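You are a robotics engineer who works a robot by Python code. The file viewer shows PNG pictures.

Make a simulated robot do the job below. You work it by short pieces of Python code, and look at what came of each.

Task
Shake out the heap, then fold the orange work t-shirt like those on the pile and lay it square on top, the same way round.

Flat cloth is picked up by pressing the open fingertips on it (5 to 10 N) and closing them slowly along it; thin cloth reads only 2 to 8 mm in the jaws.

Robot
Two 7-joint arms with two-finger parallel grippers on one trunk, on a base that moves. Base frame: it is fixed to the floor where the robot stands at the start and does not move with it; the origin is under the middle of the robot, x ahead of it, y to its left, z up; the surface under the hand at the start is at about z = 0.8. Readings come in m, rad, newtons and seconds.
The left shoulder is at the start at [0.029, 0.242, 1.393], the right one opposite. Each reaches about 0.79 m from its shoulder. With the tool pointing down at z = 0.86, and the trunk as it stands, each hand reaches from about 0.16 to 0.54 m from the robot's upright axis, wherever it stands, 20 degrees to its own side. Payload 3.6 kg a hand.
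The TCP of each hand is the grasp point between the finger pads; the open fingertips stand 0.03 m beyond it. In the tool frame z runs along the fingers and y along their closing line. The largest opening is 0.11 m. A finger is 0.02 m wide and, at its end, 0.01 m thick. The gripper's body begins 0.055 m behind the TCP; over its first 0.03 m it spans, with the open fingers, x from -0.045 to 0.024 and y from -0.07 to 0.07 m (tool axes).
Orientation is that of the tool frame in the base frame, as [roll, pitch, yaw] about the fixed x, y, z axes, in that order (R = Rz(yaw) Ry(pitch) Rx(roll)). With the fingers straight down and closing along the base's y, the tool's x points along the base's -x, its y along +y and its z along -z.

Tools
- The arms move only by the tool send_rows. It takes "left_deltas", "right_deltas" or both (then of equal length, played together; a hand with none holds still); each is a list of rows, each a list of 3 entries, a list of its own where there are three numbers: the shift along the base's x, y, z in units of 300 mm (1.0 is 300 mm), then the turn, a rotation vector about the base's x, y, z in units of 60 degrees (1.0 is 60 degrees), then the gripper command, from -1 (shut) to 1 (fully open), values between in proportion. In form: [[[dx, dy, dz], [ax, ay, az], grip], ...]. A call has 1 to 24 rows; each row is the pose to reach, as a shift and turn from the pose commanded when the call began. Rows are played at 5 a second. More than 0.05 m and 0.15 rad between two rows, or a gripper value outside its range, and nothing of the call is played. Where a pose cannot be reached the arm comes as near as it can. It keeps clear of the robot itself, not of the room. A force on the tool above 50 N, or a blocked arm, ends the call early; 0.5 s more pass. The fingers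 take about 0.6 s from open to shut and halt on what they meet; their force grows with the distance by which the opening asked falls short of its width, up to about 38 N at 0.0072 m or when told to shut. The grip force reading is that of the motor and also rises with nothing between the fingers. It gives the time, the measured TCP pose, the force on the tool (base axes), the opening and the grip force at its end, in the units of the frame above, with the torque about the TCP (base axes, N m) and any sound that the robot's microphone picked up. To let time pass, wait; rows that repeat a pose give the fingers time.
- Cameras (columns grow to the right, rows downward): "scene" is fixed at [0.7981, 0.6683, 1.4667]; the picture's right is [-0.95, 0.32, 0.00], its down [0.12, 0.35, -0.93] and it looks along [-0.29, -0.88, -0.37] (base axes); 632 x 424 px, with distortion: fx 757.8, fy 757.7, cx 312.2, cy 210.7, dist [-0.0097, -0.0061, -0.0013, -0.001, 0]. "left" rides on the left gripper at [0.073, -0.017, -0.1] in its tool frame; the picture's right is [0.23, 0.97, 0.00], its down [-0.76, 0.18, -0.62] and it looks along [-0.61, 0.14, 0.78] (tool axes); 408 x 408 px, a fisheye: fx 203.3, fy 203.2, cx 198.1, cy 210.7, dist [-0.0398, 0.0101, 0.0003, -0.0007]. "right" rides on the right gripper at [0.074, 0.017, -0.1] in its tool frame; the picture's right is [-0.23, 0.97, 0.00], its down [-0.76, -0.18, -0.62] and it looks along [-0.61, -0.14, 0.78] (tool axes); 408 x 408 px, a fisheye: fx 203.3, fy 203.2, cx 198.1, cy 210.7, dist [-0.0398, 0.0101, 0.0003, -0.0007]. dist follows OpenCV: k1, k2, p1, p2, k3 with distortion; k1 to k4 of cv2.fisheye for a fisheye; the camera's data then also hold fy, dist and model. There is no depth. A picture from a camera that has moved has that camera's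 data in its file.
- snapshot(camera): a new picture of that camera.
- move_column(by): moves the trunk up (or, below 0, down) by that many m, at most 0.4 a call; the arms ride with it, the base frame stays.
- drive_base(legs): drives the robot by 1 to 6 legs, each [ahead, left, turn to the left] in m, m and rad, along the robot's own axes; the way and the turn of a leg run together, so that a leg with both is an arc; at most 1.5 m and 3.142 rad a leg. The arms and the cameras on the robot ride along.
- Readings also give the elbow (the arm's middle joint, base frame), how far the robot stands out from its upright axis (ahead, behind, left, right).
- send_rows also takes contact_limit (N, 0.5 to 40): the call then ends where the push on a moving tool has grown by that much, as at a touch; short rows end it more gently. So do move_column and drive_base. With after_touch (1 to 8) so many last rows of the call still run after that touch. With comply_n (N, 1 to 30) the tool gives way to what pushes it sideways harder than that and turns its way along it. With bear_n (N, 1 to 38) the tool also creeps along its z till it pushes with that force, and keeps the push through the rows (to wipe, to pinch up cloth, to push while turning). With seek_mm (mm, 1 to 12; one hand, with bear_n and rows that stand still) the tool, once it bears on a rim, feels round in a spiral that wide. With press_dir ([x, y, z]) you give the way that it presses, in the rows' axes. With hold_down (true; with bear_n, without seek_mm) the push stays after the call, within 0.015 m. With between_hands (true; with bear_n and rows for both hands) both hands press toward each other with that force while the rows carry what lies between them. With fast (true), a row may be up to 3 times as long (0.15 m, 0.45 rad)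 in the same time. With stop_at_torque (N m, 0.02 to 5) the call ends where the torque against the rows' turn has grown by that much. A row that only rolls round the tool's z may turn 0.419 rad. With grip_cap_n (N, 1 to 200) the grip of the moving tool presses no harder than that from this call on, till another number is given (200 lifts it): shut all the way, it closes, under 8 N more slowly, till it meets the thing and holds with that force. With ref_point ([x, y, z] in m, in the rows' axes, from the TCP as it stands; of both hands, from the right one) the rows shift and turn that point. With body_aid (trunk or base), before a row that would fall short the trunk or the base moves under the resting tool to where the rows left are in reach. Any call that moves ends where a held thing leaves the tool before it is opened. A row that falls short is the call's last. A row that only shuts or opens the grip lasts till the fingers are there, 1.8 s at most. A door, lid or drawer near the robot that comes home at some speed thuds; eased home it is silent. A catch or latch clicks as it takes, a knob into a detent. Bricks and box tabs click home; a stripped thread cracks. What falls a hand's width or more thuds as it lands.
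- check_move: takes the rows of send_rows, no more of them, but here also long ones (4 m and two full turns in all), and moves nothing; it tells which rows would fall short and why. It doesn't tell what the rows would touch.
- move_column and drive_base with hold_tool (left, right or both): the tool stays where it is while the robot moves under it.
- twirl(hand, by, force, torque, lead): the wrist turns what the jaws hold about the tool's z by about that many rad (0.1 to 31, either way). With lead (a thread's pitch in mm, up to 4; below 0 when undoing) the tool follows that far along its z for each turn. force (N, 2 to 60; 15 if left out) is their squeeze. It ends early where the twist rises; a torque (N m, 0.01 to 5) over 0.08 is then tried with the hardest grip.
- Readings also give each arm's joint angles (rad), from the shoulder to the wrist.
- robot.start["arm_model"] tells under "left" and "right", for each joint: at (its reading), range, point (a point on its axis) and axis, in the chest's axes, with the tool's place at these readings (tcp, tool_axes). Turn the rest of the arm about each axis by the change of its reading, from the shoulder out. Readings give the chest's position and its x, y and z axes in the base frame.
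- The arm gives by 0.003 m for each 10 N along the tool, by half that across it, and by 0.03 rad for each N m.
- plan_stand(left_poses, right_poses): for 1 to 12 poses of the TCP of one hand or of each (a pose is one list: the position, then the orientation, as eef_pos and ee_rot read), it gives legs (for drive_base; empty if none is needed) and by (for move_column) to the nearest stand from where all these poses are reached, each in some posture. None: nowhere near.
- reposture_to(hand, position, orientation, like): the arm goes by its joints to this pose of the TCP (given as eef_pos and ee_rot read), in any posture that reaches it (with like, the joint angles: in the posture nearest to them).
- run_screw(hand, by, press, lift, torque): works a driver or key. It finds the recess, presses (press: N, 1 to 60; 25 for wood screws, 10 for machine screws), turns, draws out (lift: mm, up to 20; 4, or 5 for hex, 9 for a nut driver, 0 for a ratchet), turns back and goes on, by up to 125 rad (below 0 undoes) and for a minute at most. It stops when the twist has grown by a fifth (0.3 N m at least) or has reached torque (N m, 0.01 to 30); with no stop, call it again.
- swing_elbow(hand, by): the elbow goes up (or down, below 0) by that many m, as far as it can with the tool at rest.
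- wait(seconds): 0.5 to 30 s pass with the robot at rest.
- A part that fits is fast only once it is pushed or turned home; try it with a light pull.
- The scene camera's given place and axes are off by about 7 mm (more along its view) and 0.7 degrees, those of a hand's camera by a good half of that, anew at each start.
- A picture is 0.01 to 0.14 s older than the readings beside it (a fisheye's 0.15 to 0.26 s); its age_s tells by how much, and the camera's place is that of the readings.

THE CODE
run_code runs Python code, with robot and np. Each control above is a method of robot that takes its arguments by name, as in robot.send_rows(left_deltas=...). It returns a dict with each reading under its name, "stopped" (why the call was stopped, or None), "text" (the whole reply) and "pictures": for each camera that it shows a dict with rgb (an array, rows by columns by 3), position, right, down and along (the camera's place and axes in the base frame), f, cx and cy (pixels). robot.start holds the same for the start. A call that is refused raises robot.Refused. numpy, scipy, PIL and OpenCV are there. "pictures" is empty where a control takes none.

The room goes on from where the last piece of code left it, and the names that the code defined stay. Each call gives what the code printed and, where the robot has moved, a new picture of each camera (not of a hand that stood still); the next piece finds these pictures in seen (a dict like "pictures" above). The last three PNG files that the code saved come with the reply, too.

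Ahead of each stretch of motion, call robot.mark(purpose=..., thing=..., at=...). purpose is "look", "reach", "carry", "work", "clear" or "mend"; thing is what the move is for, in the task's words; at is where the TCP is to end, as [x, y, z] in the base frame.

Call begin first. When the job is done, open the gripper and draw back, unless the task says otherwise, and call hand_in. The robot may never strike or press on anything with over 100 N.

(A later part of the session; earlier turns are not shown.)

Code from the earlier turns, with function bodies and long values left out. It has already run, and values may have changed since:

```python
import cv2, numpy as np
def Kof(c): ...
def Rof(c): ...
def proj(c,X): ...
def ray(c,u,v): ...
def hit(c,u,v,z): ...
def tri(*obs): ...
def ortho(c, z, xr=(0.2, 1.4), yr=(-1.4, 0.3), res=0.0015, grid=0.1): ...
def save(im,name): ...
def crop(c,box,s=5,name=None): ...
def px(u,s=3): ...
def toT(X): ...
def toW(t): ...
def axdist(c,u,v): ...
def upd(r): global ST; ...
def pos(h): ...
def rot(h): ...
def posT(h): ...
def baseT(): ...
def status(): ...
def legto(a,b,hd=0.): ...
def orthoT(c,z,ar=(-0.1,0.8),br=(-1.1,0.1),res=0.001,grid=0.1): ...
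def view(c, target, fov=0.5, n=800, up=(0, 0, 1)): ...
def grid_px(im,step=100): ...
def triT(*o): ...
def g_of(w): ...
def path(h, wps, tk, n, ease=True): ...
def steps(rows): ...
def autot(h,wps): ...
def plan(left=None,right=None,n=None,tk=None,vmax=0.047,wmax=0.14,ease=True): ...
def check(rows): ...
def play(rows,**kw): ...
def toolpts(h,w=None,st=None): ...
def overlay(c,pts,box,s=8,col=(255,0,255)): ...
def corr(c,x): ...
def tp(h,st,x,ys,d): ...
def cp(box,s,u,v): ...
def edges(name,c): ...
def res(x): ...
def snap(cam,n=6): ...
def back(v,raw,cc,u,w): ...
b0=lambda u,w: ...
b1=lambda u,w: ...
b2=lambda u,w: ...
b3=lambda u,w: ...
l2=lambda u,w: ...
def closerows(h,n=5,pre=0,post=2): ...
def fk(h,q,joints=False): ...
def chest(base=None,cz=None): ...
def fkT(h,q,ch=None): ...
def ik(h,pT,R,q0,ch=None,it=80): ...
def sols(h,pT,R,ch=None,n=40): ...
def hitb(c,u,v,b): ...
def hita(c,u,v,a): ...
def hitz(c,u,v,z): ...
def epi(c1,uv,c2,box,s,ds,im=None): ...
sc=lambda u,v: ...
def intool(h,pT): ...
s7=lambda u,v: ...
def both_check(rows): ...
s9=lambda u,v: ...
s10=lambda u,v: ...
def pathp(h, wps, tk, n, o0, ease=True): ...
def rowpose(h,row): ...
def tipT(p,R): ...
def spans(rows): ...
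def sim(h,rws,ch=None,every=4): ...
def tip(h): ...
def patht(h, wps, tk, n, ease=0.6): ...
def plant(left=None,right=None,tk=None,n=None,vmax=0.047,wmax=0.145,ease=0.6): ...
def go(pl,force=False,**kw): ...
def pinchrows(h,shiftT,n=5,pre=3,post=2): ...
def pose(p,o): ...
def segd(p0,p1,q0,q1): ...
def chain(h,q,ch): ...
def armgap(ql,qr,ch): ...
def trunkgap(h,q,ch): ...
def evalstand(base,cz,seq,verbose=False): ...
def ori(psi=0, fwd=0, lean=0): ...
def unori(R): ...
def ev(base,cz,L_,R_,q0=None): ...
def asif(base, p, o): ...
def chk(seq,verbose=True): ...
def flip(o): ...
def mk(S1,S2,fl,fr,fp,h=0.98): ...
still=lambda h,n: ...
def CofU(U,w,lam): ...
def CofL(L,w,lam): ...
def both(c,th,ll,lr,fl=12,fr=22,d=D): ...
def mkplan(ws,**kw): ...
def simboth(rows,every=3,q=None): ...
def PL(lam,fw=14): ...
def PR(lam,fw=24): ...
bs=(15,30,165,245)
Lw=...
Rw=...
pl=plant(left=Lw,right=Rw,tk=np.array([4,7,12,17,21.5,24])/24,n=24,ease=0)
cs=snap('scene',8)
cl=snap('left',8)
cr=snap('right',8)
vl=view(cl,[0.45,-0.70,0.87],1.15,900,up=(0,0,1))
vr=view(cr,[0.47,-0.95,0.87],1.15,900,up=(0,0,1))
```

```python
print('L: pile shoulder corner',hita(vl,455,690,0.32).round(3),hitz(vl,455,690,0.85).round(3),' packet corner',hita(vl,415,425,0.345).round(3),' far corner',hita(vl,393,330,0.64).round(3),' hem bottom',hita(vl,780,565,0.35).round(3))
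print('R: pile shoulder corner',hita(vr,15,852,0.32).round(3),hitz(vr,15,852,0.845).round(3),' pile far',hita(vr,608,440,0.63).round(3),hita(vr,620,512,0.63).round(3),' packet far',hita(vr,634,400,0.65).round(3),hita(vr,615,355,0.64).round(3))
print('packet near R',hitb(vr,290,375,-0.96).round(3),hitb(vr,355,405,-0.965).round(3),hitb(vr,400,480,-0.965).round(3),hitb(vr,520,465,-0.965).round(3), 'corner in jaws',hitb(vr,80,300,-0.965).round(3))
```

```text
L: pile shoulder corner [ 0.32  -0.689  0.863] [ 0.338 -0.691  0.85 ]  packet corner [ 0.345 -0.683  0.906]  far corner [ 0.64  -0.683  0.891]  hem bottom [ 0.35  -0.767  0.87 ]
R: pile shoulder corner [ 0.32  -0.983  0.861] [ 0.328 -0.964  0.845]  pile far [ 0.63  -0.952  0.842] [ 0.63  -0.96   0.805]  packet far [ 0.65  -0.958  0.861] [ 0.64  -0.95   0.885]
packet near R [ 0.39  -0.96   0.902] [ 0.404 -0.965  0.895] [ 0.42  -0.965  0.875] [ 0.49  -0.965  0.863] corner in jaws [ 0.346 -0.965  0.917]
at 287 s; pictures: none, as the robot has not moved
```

```python
robot.mark(purpose='carry',thing='folded orange t-shirt onto the pile',at=toW([0.311,-0.728,0.891]).tolist())
go(plant(left=[([0.338,-0.721,0.881],PL(70),-1)],right=[([0.369,-0.943,0.876],PR(70),-1)],n=5),contact_limit=5)
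gO=g_of(0.028)
pl=plant(left=[([0.340,-0.721,0.890],PL(70),gO),([0.339,-0.721,0.890],PL(70),gO),([0.265,-0.741,0.902],PL(70),gO),([0.235,-0.745,0.925],PL(68),gO)],
         right=[([0.371,-0.943,0.884],PR(70),gO),([0.370,-0.943,0.884],PR(70),gO),([0.295,-0.978,0.897],PR(70),gO),([0.255,-0.99,0.92],PR(68),gO)],tk=np.array([3,5,12,15])/15,n=15,ease=0)
robot.mark(purpose='clear',thing='folded orange t-shirt',at=toW([0.21,-0.752,0.936]).tolist())
go(pl)
cs=snap('scene',8); cl=snap('left',8); cr=snap('right',8)
crop(cs,(30,120,290,250),4,'s.png')
vl=view(cl,[0.40,-0.78,0.87],1.3,900,up=(0,0,1)); save(vl['rgb'],'l.png')
vr=view(cr,[0.40,-0.90,0.87],1.3,900,up=(0,0,1)); save(vr['rgb'],'r.png')
```

```text
5 rows: every row is in reach
stopped None t 288.9 base [-0.18  -0.84  -0.014] chest z 1.2762
left T [ 0.3113 -0.728   0.8911] z [ 0.91  0.24 -0.34] y [ 0.35 -0.    0.94] F [ 1.5 -1.  -0.4] w 0.004 gf 38.0 elb [ 0.09 -0.51  1.06] q [ 0.88  0.39 -1.71  1.65  0.22 -1.94  0.88]
right T [ 0.3432 -0.9553  0.8852] z [ 0.86  0.41 -0.32] y [-0.35 -0.   -0.94] F [0.8 0.3 0.4] w 0.0076 gf 31.7 elb [-0.07 -1.17  0.98] q [ 0.21  0.34 -0.57  1.62  0.14 -0.36 -1.  ]
tips [ 0.339 -0.721  0.881] [ 0.369 -0.943  0.876]
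15 rows: every row is in reach
stopped None t 292.5 base [-0.179 -0.84  -0.014] chest z 1.2763
left T [ 0.2078 -0.7517  0.9356] z [ 0.9   0.25 -0.36] y [ 0.37 -0.    0.93] F [ 1.  -0.9 -0.2] w 0.0281 gf 0.0 elb [ 0.03 -0.51  1.02] q [ 0.64  0.39 -1.58  2.    0.25 -2.37  0.88]
right T [ 0.2295 -1.0024  0.9301] z [ 0.85  0.41 -0.34] y [-0.37 -0.   -0.93] F [0.2 0.1 0.2] w 0.0277 gf 0.1 elb [-0.18 -1.23  1.  ] q [-0.18  0.54 -0.41  2.12  0.18 -0.5  -0.96]
tips [ 0.235 -0.744  0.925] [ 0.255 -0.99   0.92 ]
at 293 s; pictures: scene, right, left, s.png, l.png, r.png
```

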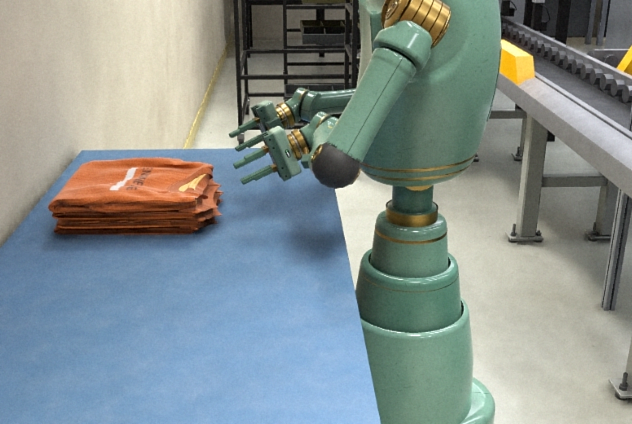

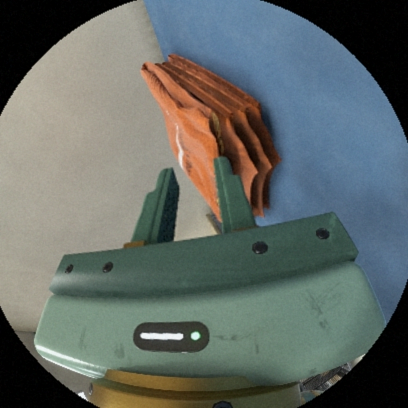

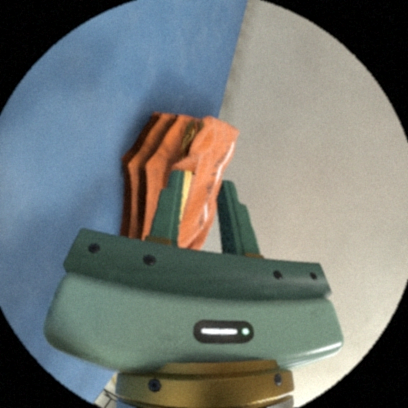

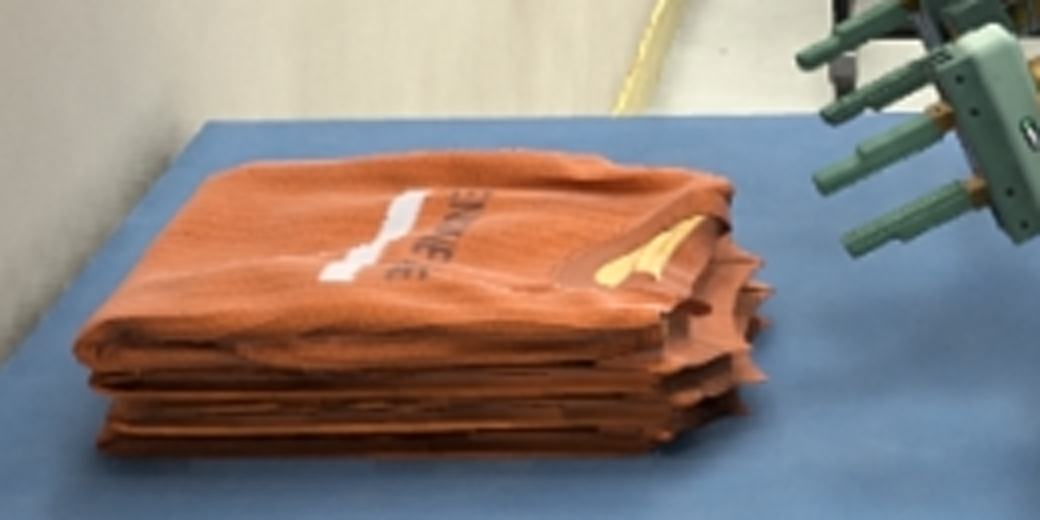

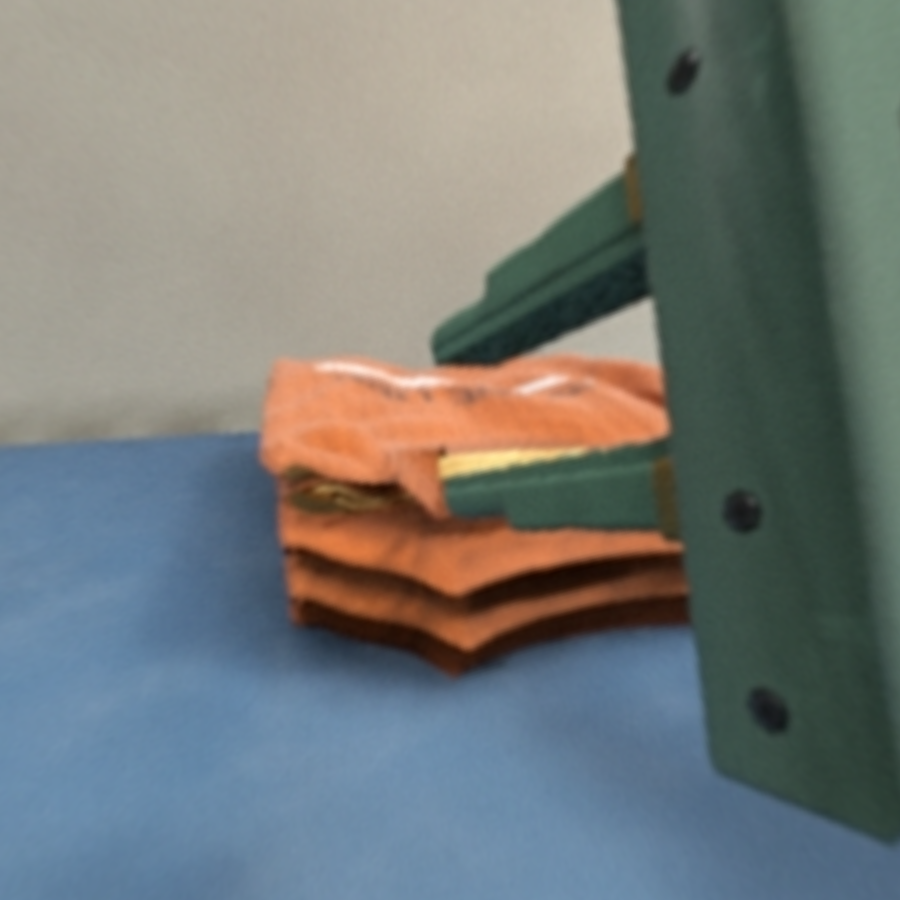

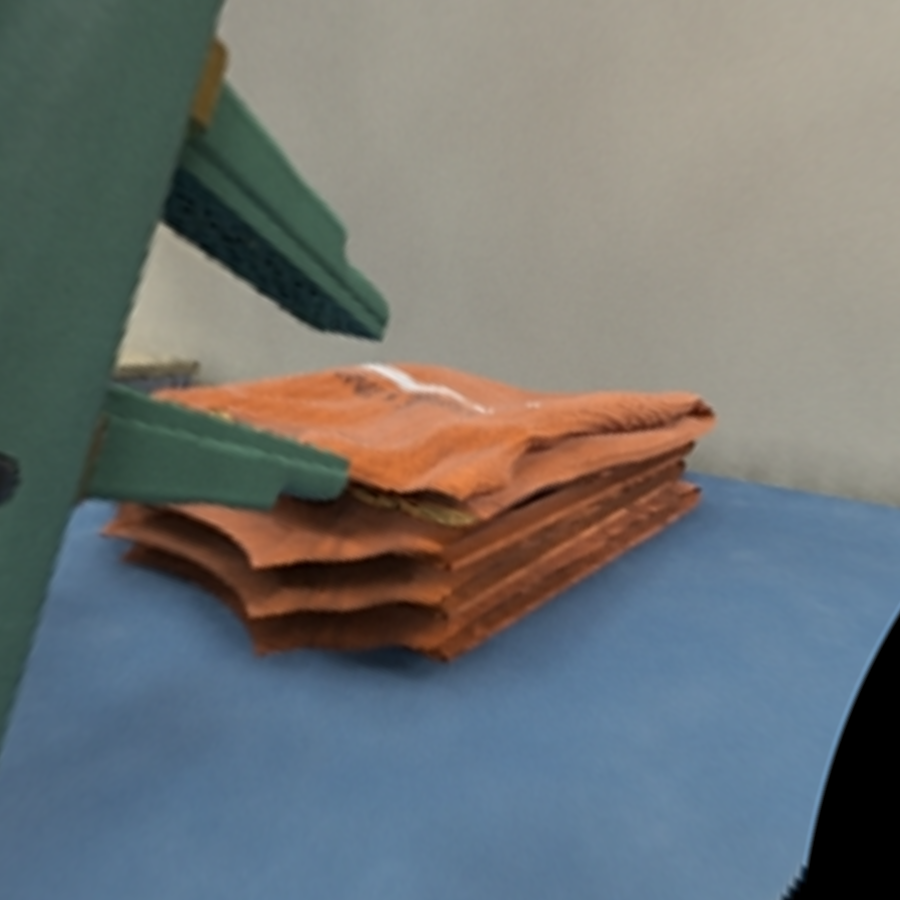

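```python
pl=plant(left=[([0.235,-0.66,1.07],PL(38,0),1.0)],right=[([0.235,-1.0,1.07],PR(38,10),1.0)],n=8)
print(steps(pl[0]['left']),steps(pl[0]['right'])); simboth(pl[0],4)
robot.mark(purpose='clear',thing='folded orange t-shirt',at=toW([0.217,-0.66,1.094]).tolist())
go(pl)
cs=snap('scene',10); cl=snap('left',10); cr=snap('right',10)
save(orthoT(cl,0.875,(0.22,0.70),(-1.06,-0.58),0.0006,0.05),'l.png')
save(orthoT(cr,0.872,(0.22,0.70),(-1.06,-0.58),0.0006,0.05),'r.png')
crop(cs,(35,140,235,245),5.5,'s.png')
```

```text
(np.float64(0.02644052876058759), np.float64(0.08339473567224977)) (np.float64(0.023702238517716304), np.float64(0.08339473567224978))
0 e 0.0 d 0.2556 gap 0.268 tg 0.136 [ 0.66  0.44 -1.54  2.1   0.32 -2.37  0.82] [-0.16  0.53 -0.4   2.2   0.25 -0.67 -0.9 ]
4 e 0.003 d 0.3066 gap 0.322 tg 0.12 [ 0.7   0.62 -1.13  2.47  0.94 -2.44  0.59] [ 0.1   0.38 -0.33  2.48  0.78 -1.76 -0.54]
7 e 0.011 d 0.34 gap 0.351 tg 0.109 [ 0.83  0.7  -0.83  2.48  1.59 -2.54  0.61] [ 0.42  0.19 -0.31  2.48  1.56 -2.83  0.18]
8 rows: left hand would fall short: row 7, 8 (row 7: joint 4 at its end (1 is at the shoulder); short by 0.023 m and 0.07 rad; the last pose is in reach with the trunk moved by 0.05 m; with body_aid the robot looks for a place from which the rows are in reach)
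right hand would fall short: row 6, 7, 8 (row 6: joint 4 at its end (1 is at the shoulder); short by 0.01 m and 0.035 rad; the last pose is in reach with the trunk moved by 0.05 m; with body_aid the robot looks for a place from which the rows are in reach)
at 293 s; pictures: scene, l.png, r.png, s.png
```

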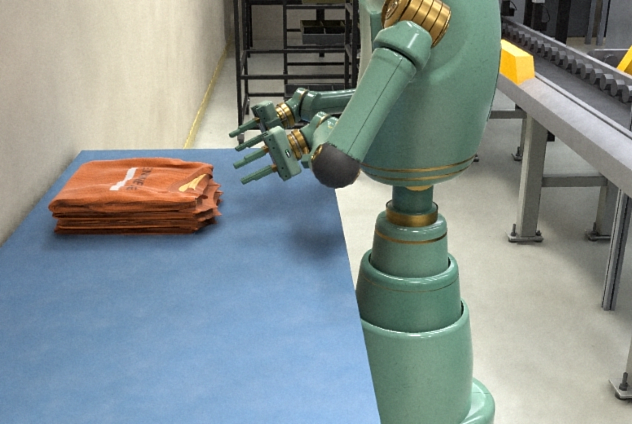

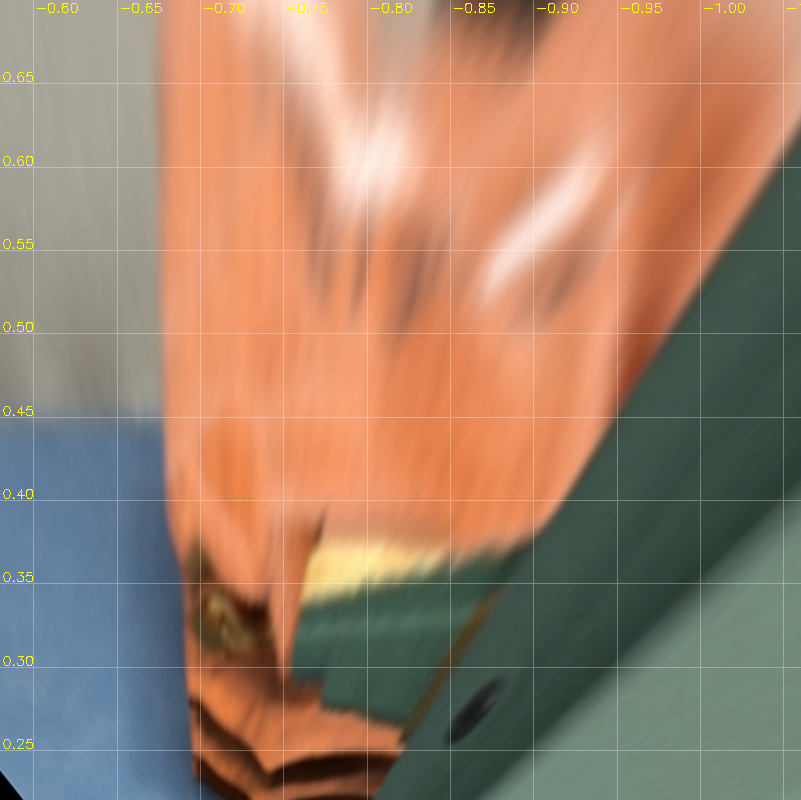

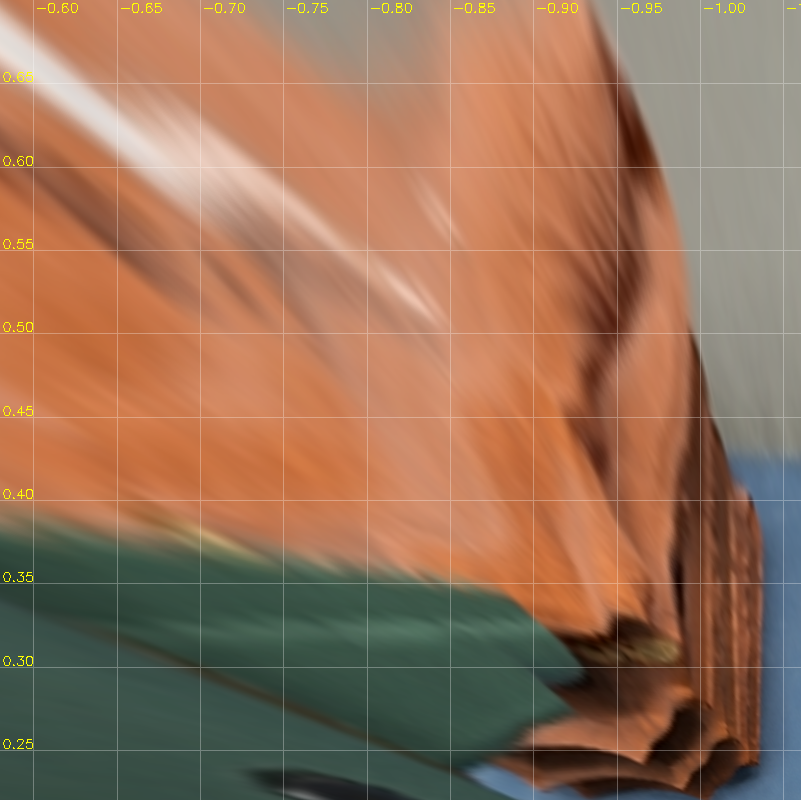

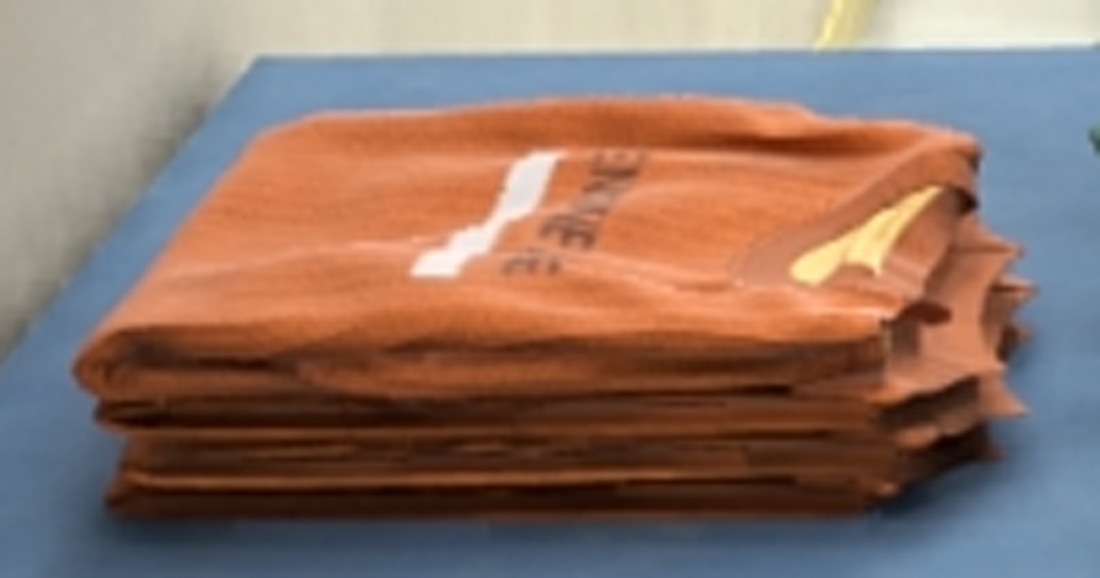

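```python
pl=plant(left=[([0.265,-0.69,1.0],PL(55,6),0.4),([0.30,-0.64,1.10],PL(42,0),1.0)],right=[([0.275,-1.0,1.0],PR(55,16),0.4),([0.30,-1.02,1.10],PR(42,8),1.0)],n=8)
print(steps(pl[0]['left']),steps(pl[0]['right'])); simboth(pl[0],4)
robot.mark(purpose='clear',thing='folded orange t-shirt',at=toW([0.28,-0.64,1.122]).tolist())
if go(pl):
    cs=snap('scene',10); cl=snap('left',10); cr=snap('right',10)
    save(orthoT(cl,0.878,(0.22,0.70),(-1.06,-0.58),0.0006,0.05),'l.png')
    save(orthoT(cr,0.875,(0.22,0.70),(-1.06,-0.58),0.0006,0.05),'r.png')
    print(toT(cl['position']).round(3),toT(cr['position']).round(3))
```

```text
(np.float64(0.03299011382998689), np.float64(0.07804436607455945)) (np.float64(0.02896147739341334), np.float64(0.07855294683456727))
0 e 0.0 d 0.2607 gap 0.274 tg 0.135 [ 0.68  0.46 -1.55  2.1   0.33 -2.33  0.81] [-0.14  0.53 -0.4   2.19  0.26 -0.7  -0.9 ]
4 e 0.0 d 0.335 gap 0.349 tg 0.127 [ 0.93  0.77 -1.23  2.4   0.93 -2.14  0.52] [ 0.24  0.4  -0.34  2.4   0.82 -1.79 -0.51]
7 e 0.0 d 0.38 gap 0.393 tg 0.128 [ 1.13  0.88 -1.03  2.36  1.4  -2.06  0.34] [ 0.57  0.27 -0.28  2.34  1.37 -2.56 -0.06]
8 rows: every row is in reach
stopped None t 294.7 base [-0.18  -0.84  -0.014] chest z 1.276
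left T [ 0.2798 -0.6397  1.1229] z [ 0.67 -0.   -0.74] y [0.74 0.   0.67] F [ 0.5 -0.5 -0.5] w 0.1102 gf 0.0 elb [ 0.07 -0.37  1.18] q [ 1.14  0.89 -1.04  2.36  1.4  -2.05  0.35]
right T [ 0.2793 -1.0237  1.1229] z [ 0.66  0.14 -0.74] y [-0.74  0.   -0.67] F [ 0.   0.3 -0.1] w 0.1098 gf 0.0 elb [ 0.04 -1.17  1.03] q [ 0.59  0.31 -0.31  2.34  1.39 -2.53 -0.03]
tips [ 0.3   -0.64   1.101] [ 0.299 -1.019  1.101]
[ 0.199 -0.563  1.183] [ 0.205 -1.103  1.177]
at 295 s; pictures: scene, right, left, l.png, r.png
```

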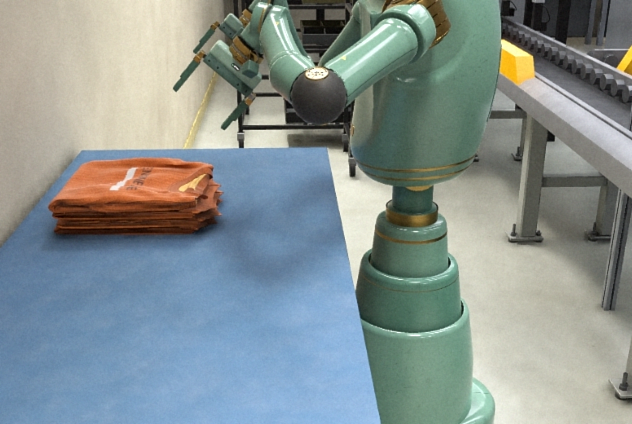

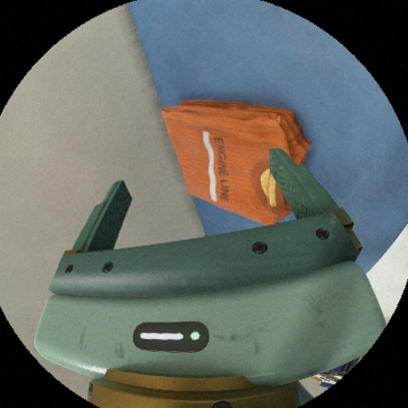

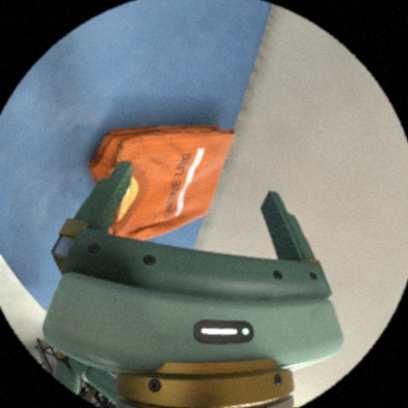

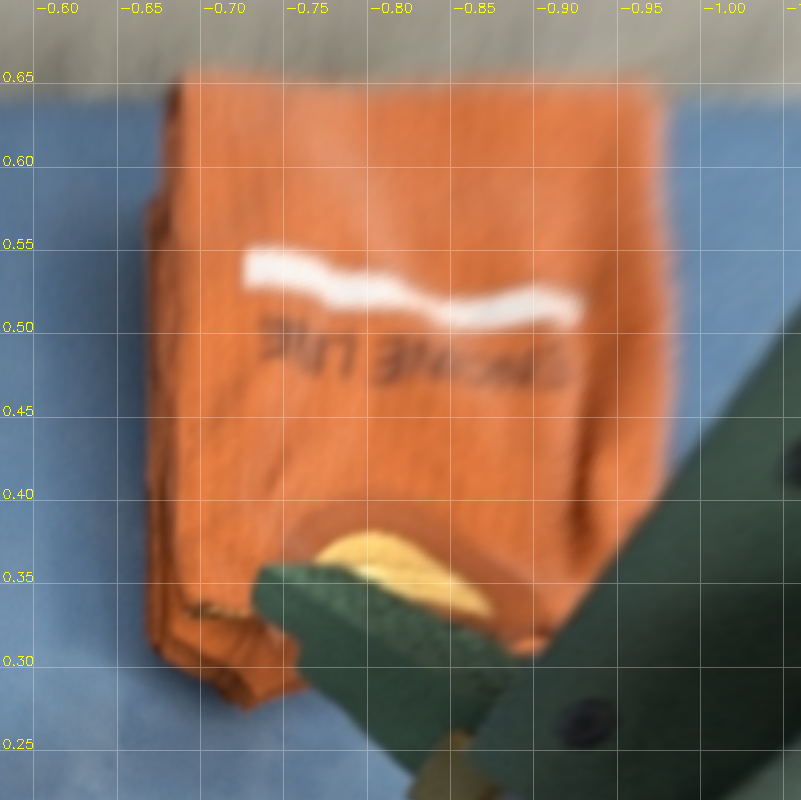

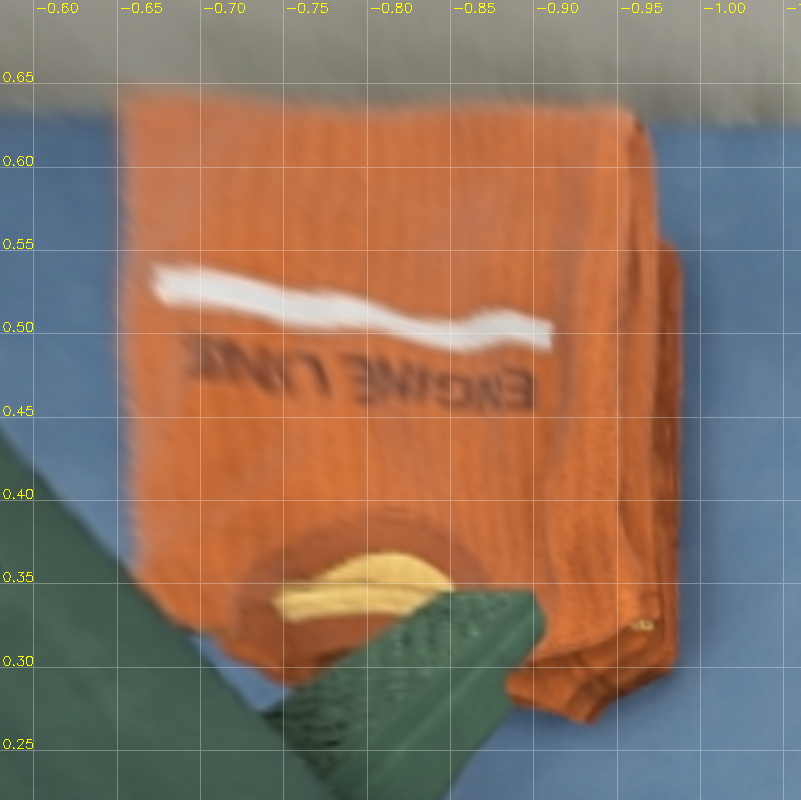

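```python
def fromo(c,z,u,v):
    P=toW([0.70-(v+.5)*0.0006,-0.58-(u+.5)*0.0006,z]); return (c,*proj(c,P[None])[0])
for nm,l,r_ in [('far left',(185,72),(125,92)),('far right',(662,82),(632,108)),('stripe L',(245,268),(155,285)),('stripe R',(583,308),(550,336)),('neck front',(372,530),(388,552)),('shoulder L',(186,603),(135,585))]:
    print(nm,triT(fromo(cl,0.878,*l),fromo(cr,0.875,*r_)))
vl=view(cl,[0.46,-0.82,0.87],0.95,900,up=(1,0,0)); save(vl['rgb'],'l.png')
vr=view(cr,[0.46,-0.84,0.87],0.95,900,up=(1,0,0)); save(vr['rgb'],'r.png')
a0=robot.start['pictures']['scene']['rgb'][140:245,35:235]; a1=cs['rgb'][140:245,35:235]
im=np.vstack([cv2.resize(np.asarray(x,np.uint8),None,fx=4.6,fy=4.6,interpolation=cv2.INTER_CUBIC) for x in(a0,a1)]); save(im,'cmp.png')
```

```text
far left (array([ 0.621, -0.682,  0.897]), array([0.0043, 0.0043]))
far right (array([ 0.63 , -0.962,  0.885]), array([0.0055, 0.0055]))
stripe L (array([ 0.503, -0.711,  0.905]), array([0.0041, 0.0041]))
stripe R (array([ 0.497, -0.914,  0.886]), array([0.0067, 0.0067]))
neck front (array([ 0.378, -0.806,  0.871]), array([0.0066, 0.0066]))
shoulder L (array([ 0.337, -0.687,  0.891]), array([0.0042, 0.0042]))
at 295 s; pictures: l.png, r.png, cmp.png
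```

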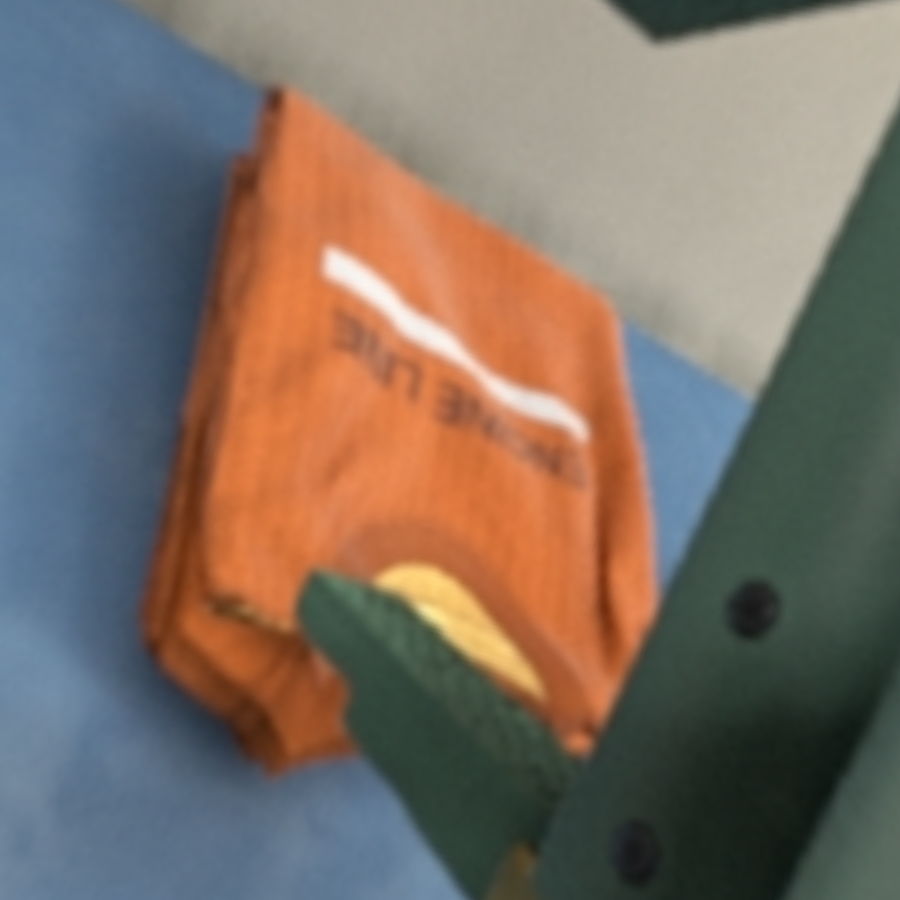

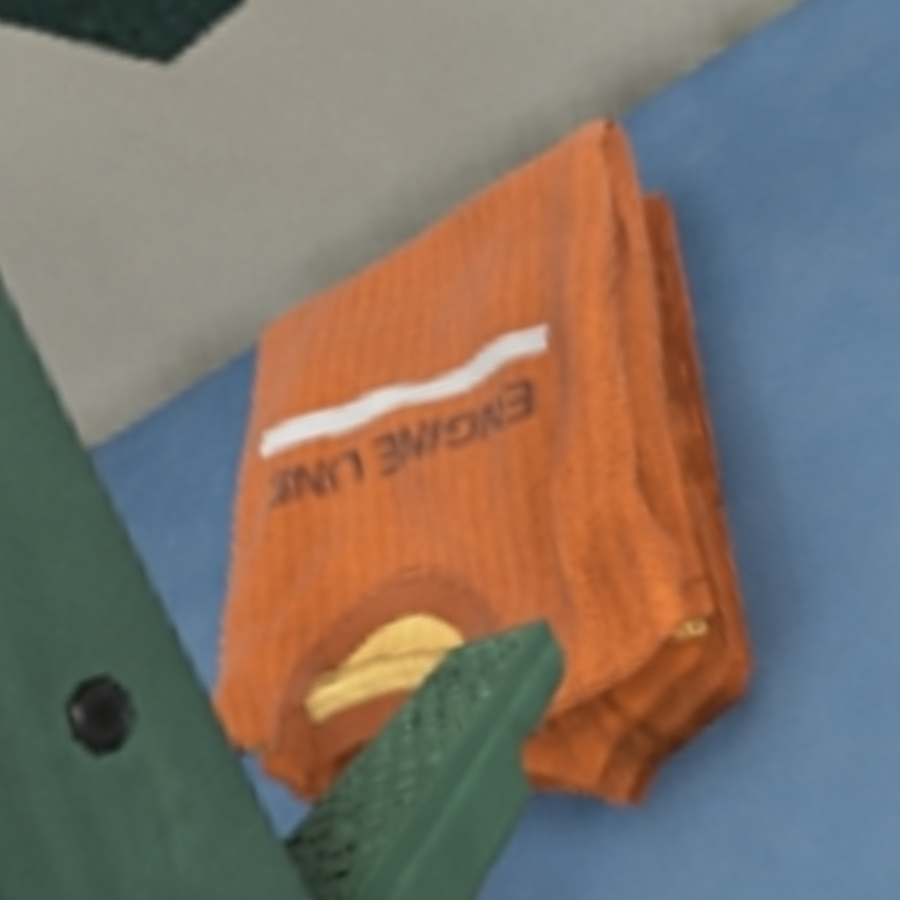

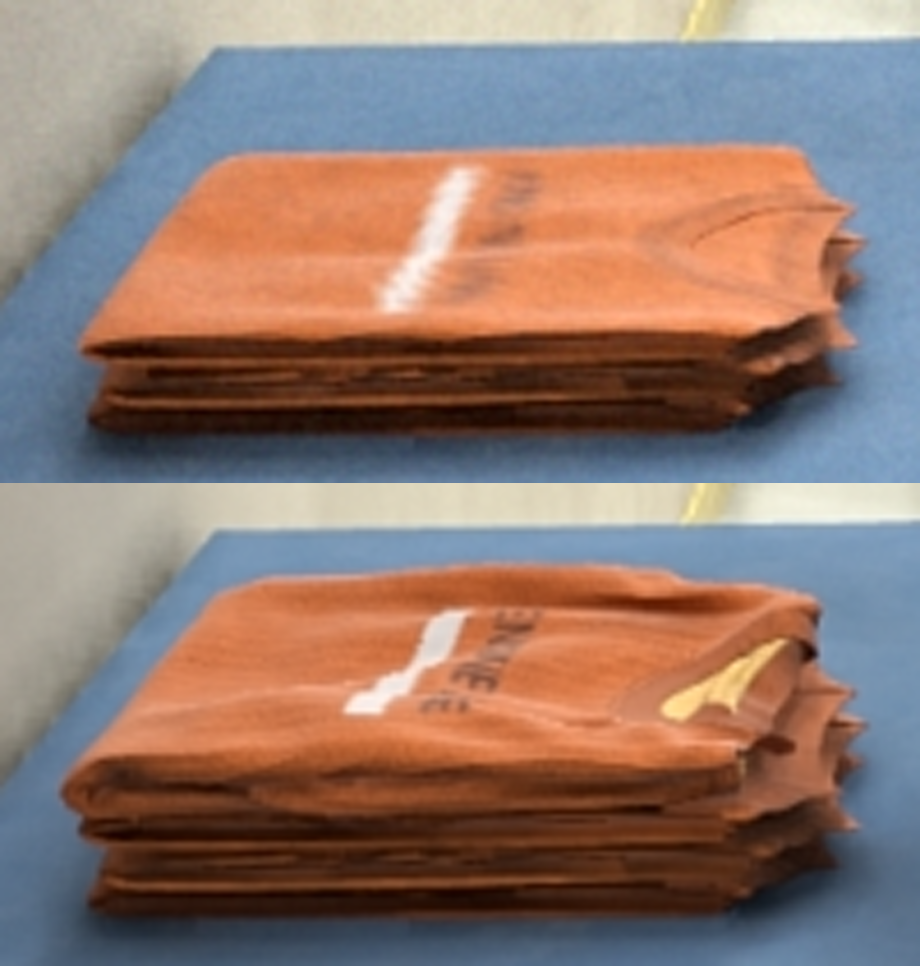

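```python
def sp(u,v): return (cs,35+(u+.5)/4.6-.5,140+(v-483+.5)/4.6-.5)
for nm,o in [('stripe L',(sp(364,713),(vl,325,260),(vr,263,446))),('stripe R',(sp(448,610),(vl,587,432),(vr,547,337))),('neck front',(sp(662,712),(vl,408,563),(vr,425,615))),('far left',(sp(78,770),(vl,285,90),(vr,262,330))),('far right',(sp(235,587),(vl,612,302),(vr,607,122))),('shoulder L',(sp(735,752),(vl,208,598)))]:
    print(nm,triT(*o))
status()
```

```text
stripe L (array([ 0.503, -0.711,  0.902]), array([0.0032, 0.006 , 0.0028]))
stripe R (array([ 0.498, -0.914,  0.884]), array([0.0009, 0.0065, 0.0066]))
neck front (array([ 0.38 , -0.806,  0.859]), array([0.0069, 0.0105, 0.0065]))
far left (array([ 0.626, -0.678,  0.89 ]), array([0.0043, 0.0065, 0.0044]))
far right (array([ 0.626, -0.961,  0.883]), array([0.0047, 0.0104, 0.0067]))
shoulder L (array([ 0.327, -0.687,  0.887]), array([0.0032, 0.0032]))
stopped None t 294.7 base [-0.18  -0.84  -0.014] chest z 1.276
left T [ 0.2798 -0.6397  1.1229] z [ 0.67 -0.   -0.74] y [0.74 0.   0.67] F [ 0.5 -0.5 -0.5] w 0.1102 gf 0.0 elb [ 0.07 -0.37  1.18] q [ 1.14  0.89 -1.04  2.36  1.4  -2.05  0.35]
right T [ 0.2793 -1.0237  1.1229] z [ 0.66  0.14 -0.74] y [-0.74  0.   -0.67] F [ 0.   0.3 -0.1] w 0.1098 gf 0.0 elb [ 0.04 -1.17  1.03] q [ 0.59  0.31 -0.31  2.34  1.39 -2.53 -0.03]
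at 295 s; pictures: none, as the robot has not moved
```

Request:
hand_in()

```text
Handed in.
```

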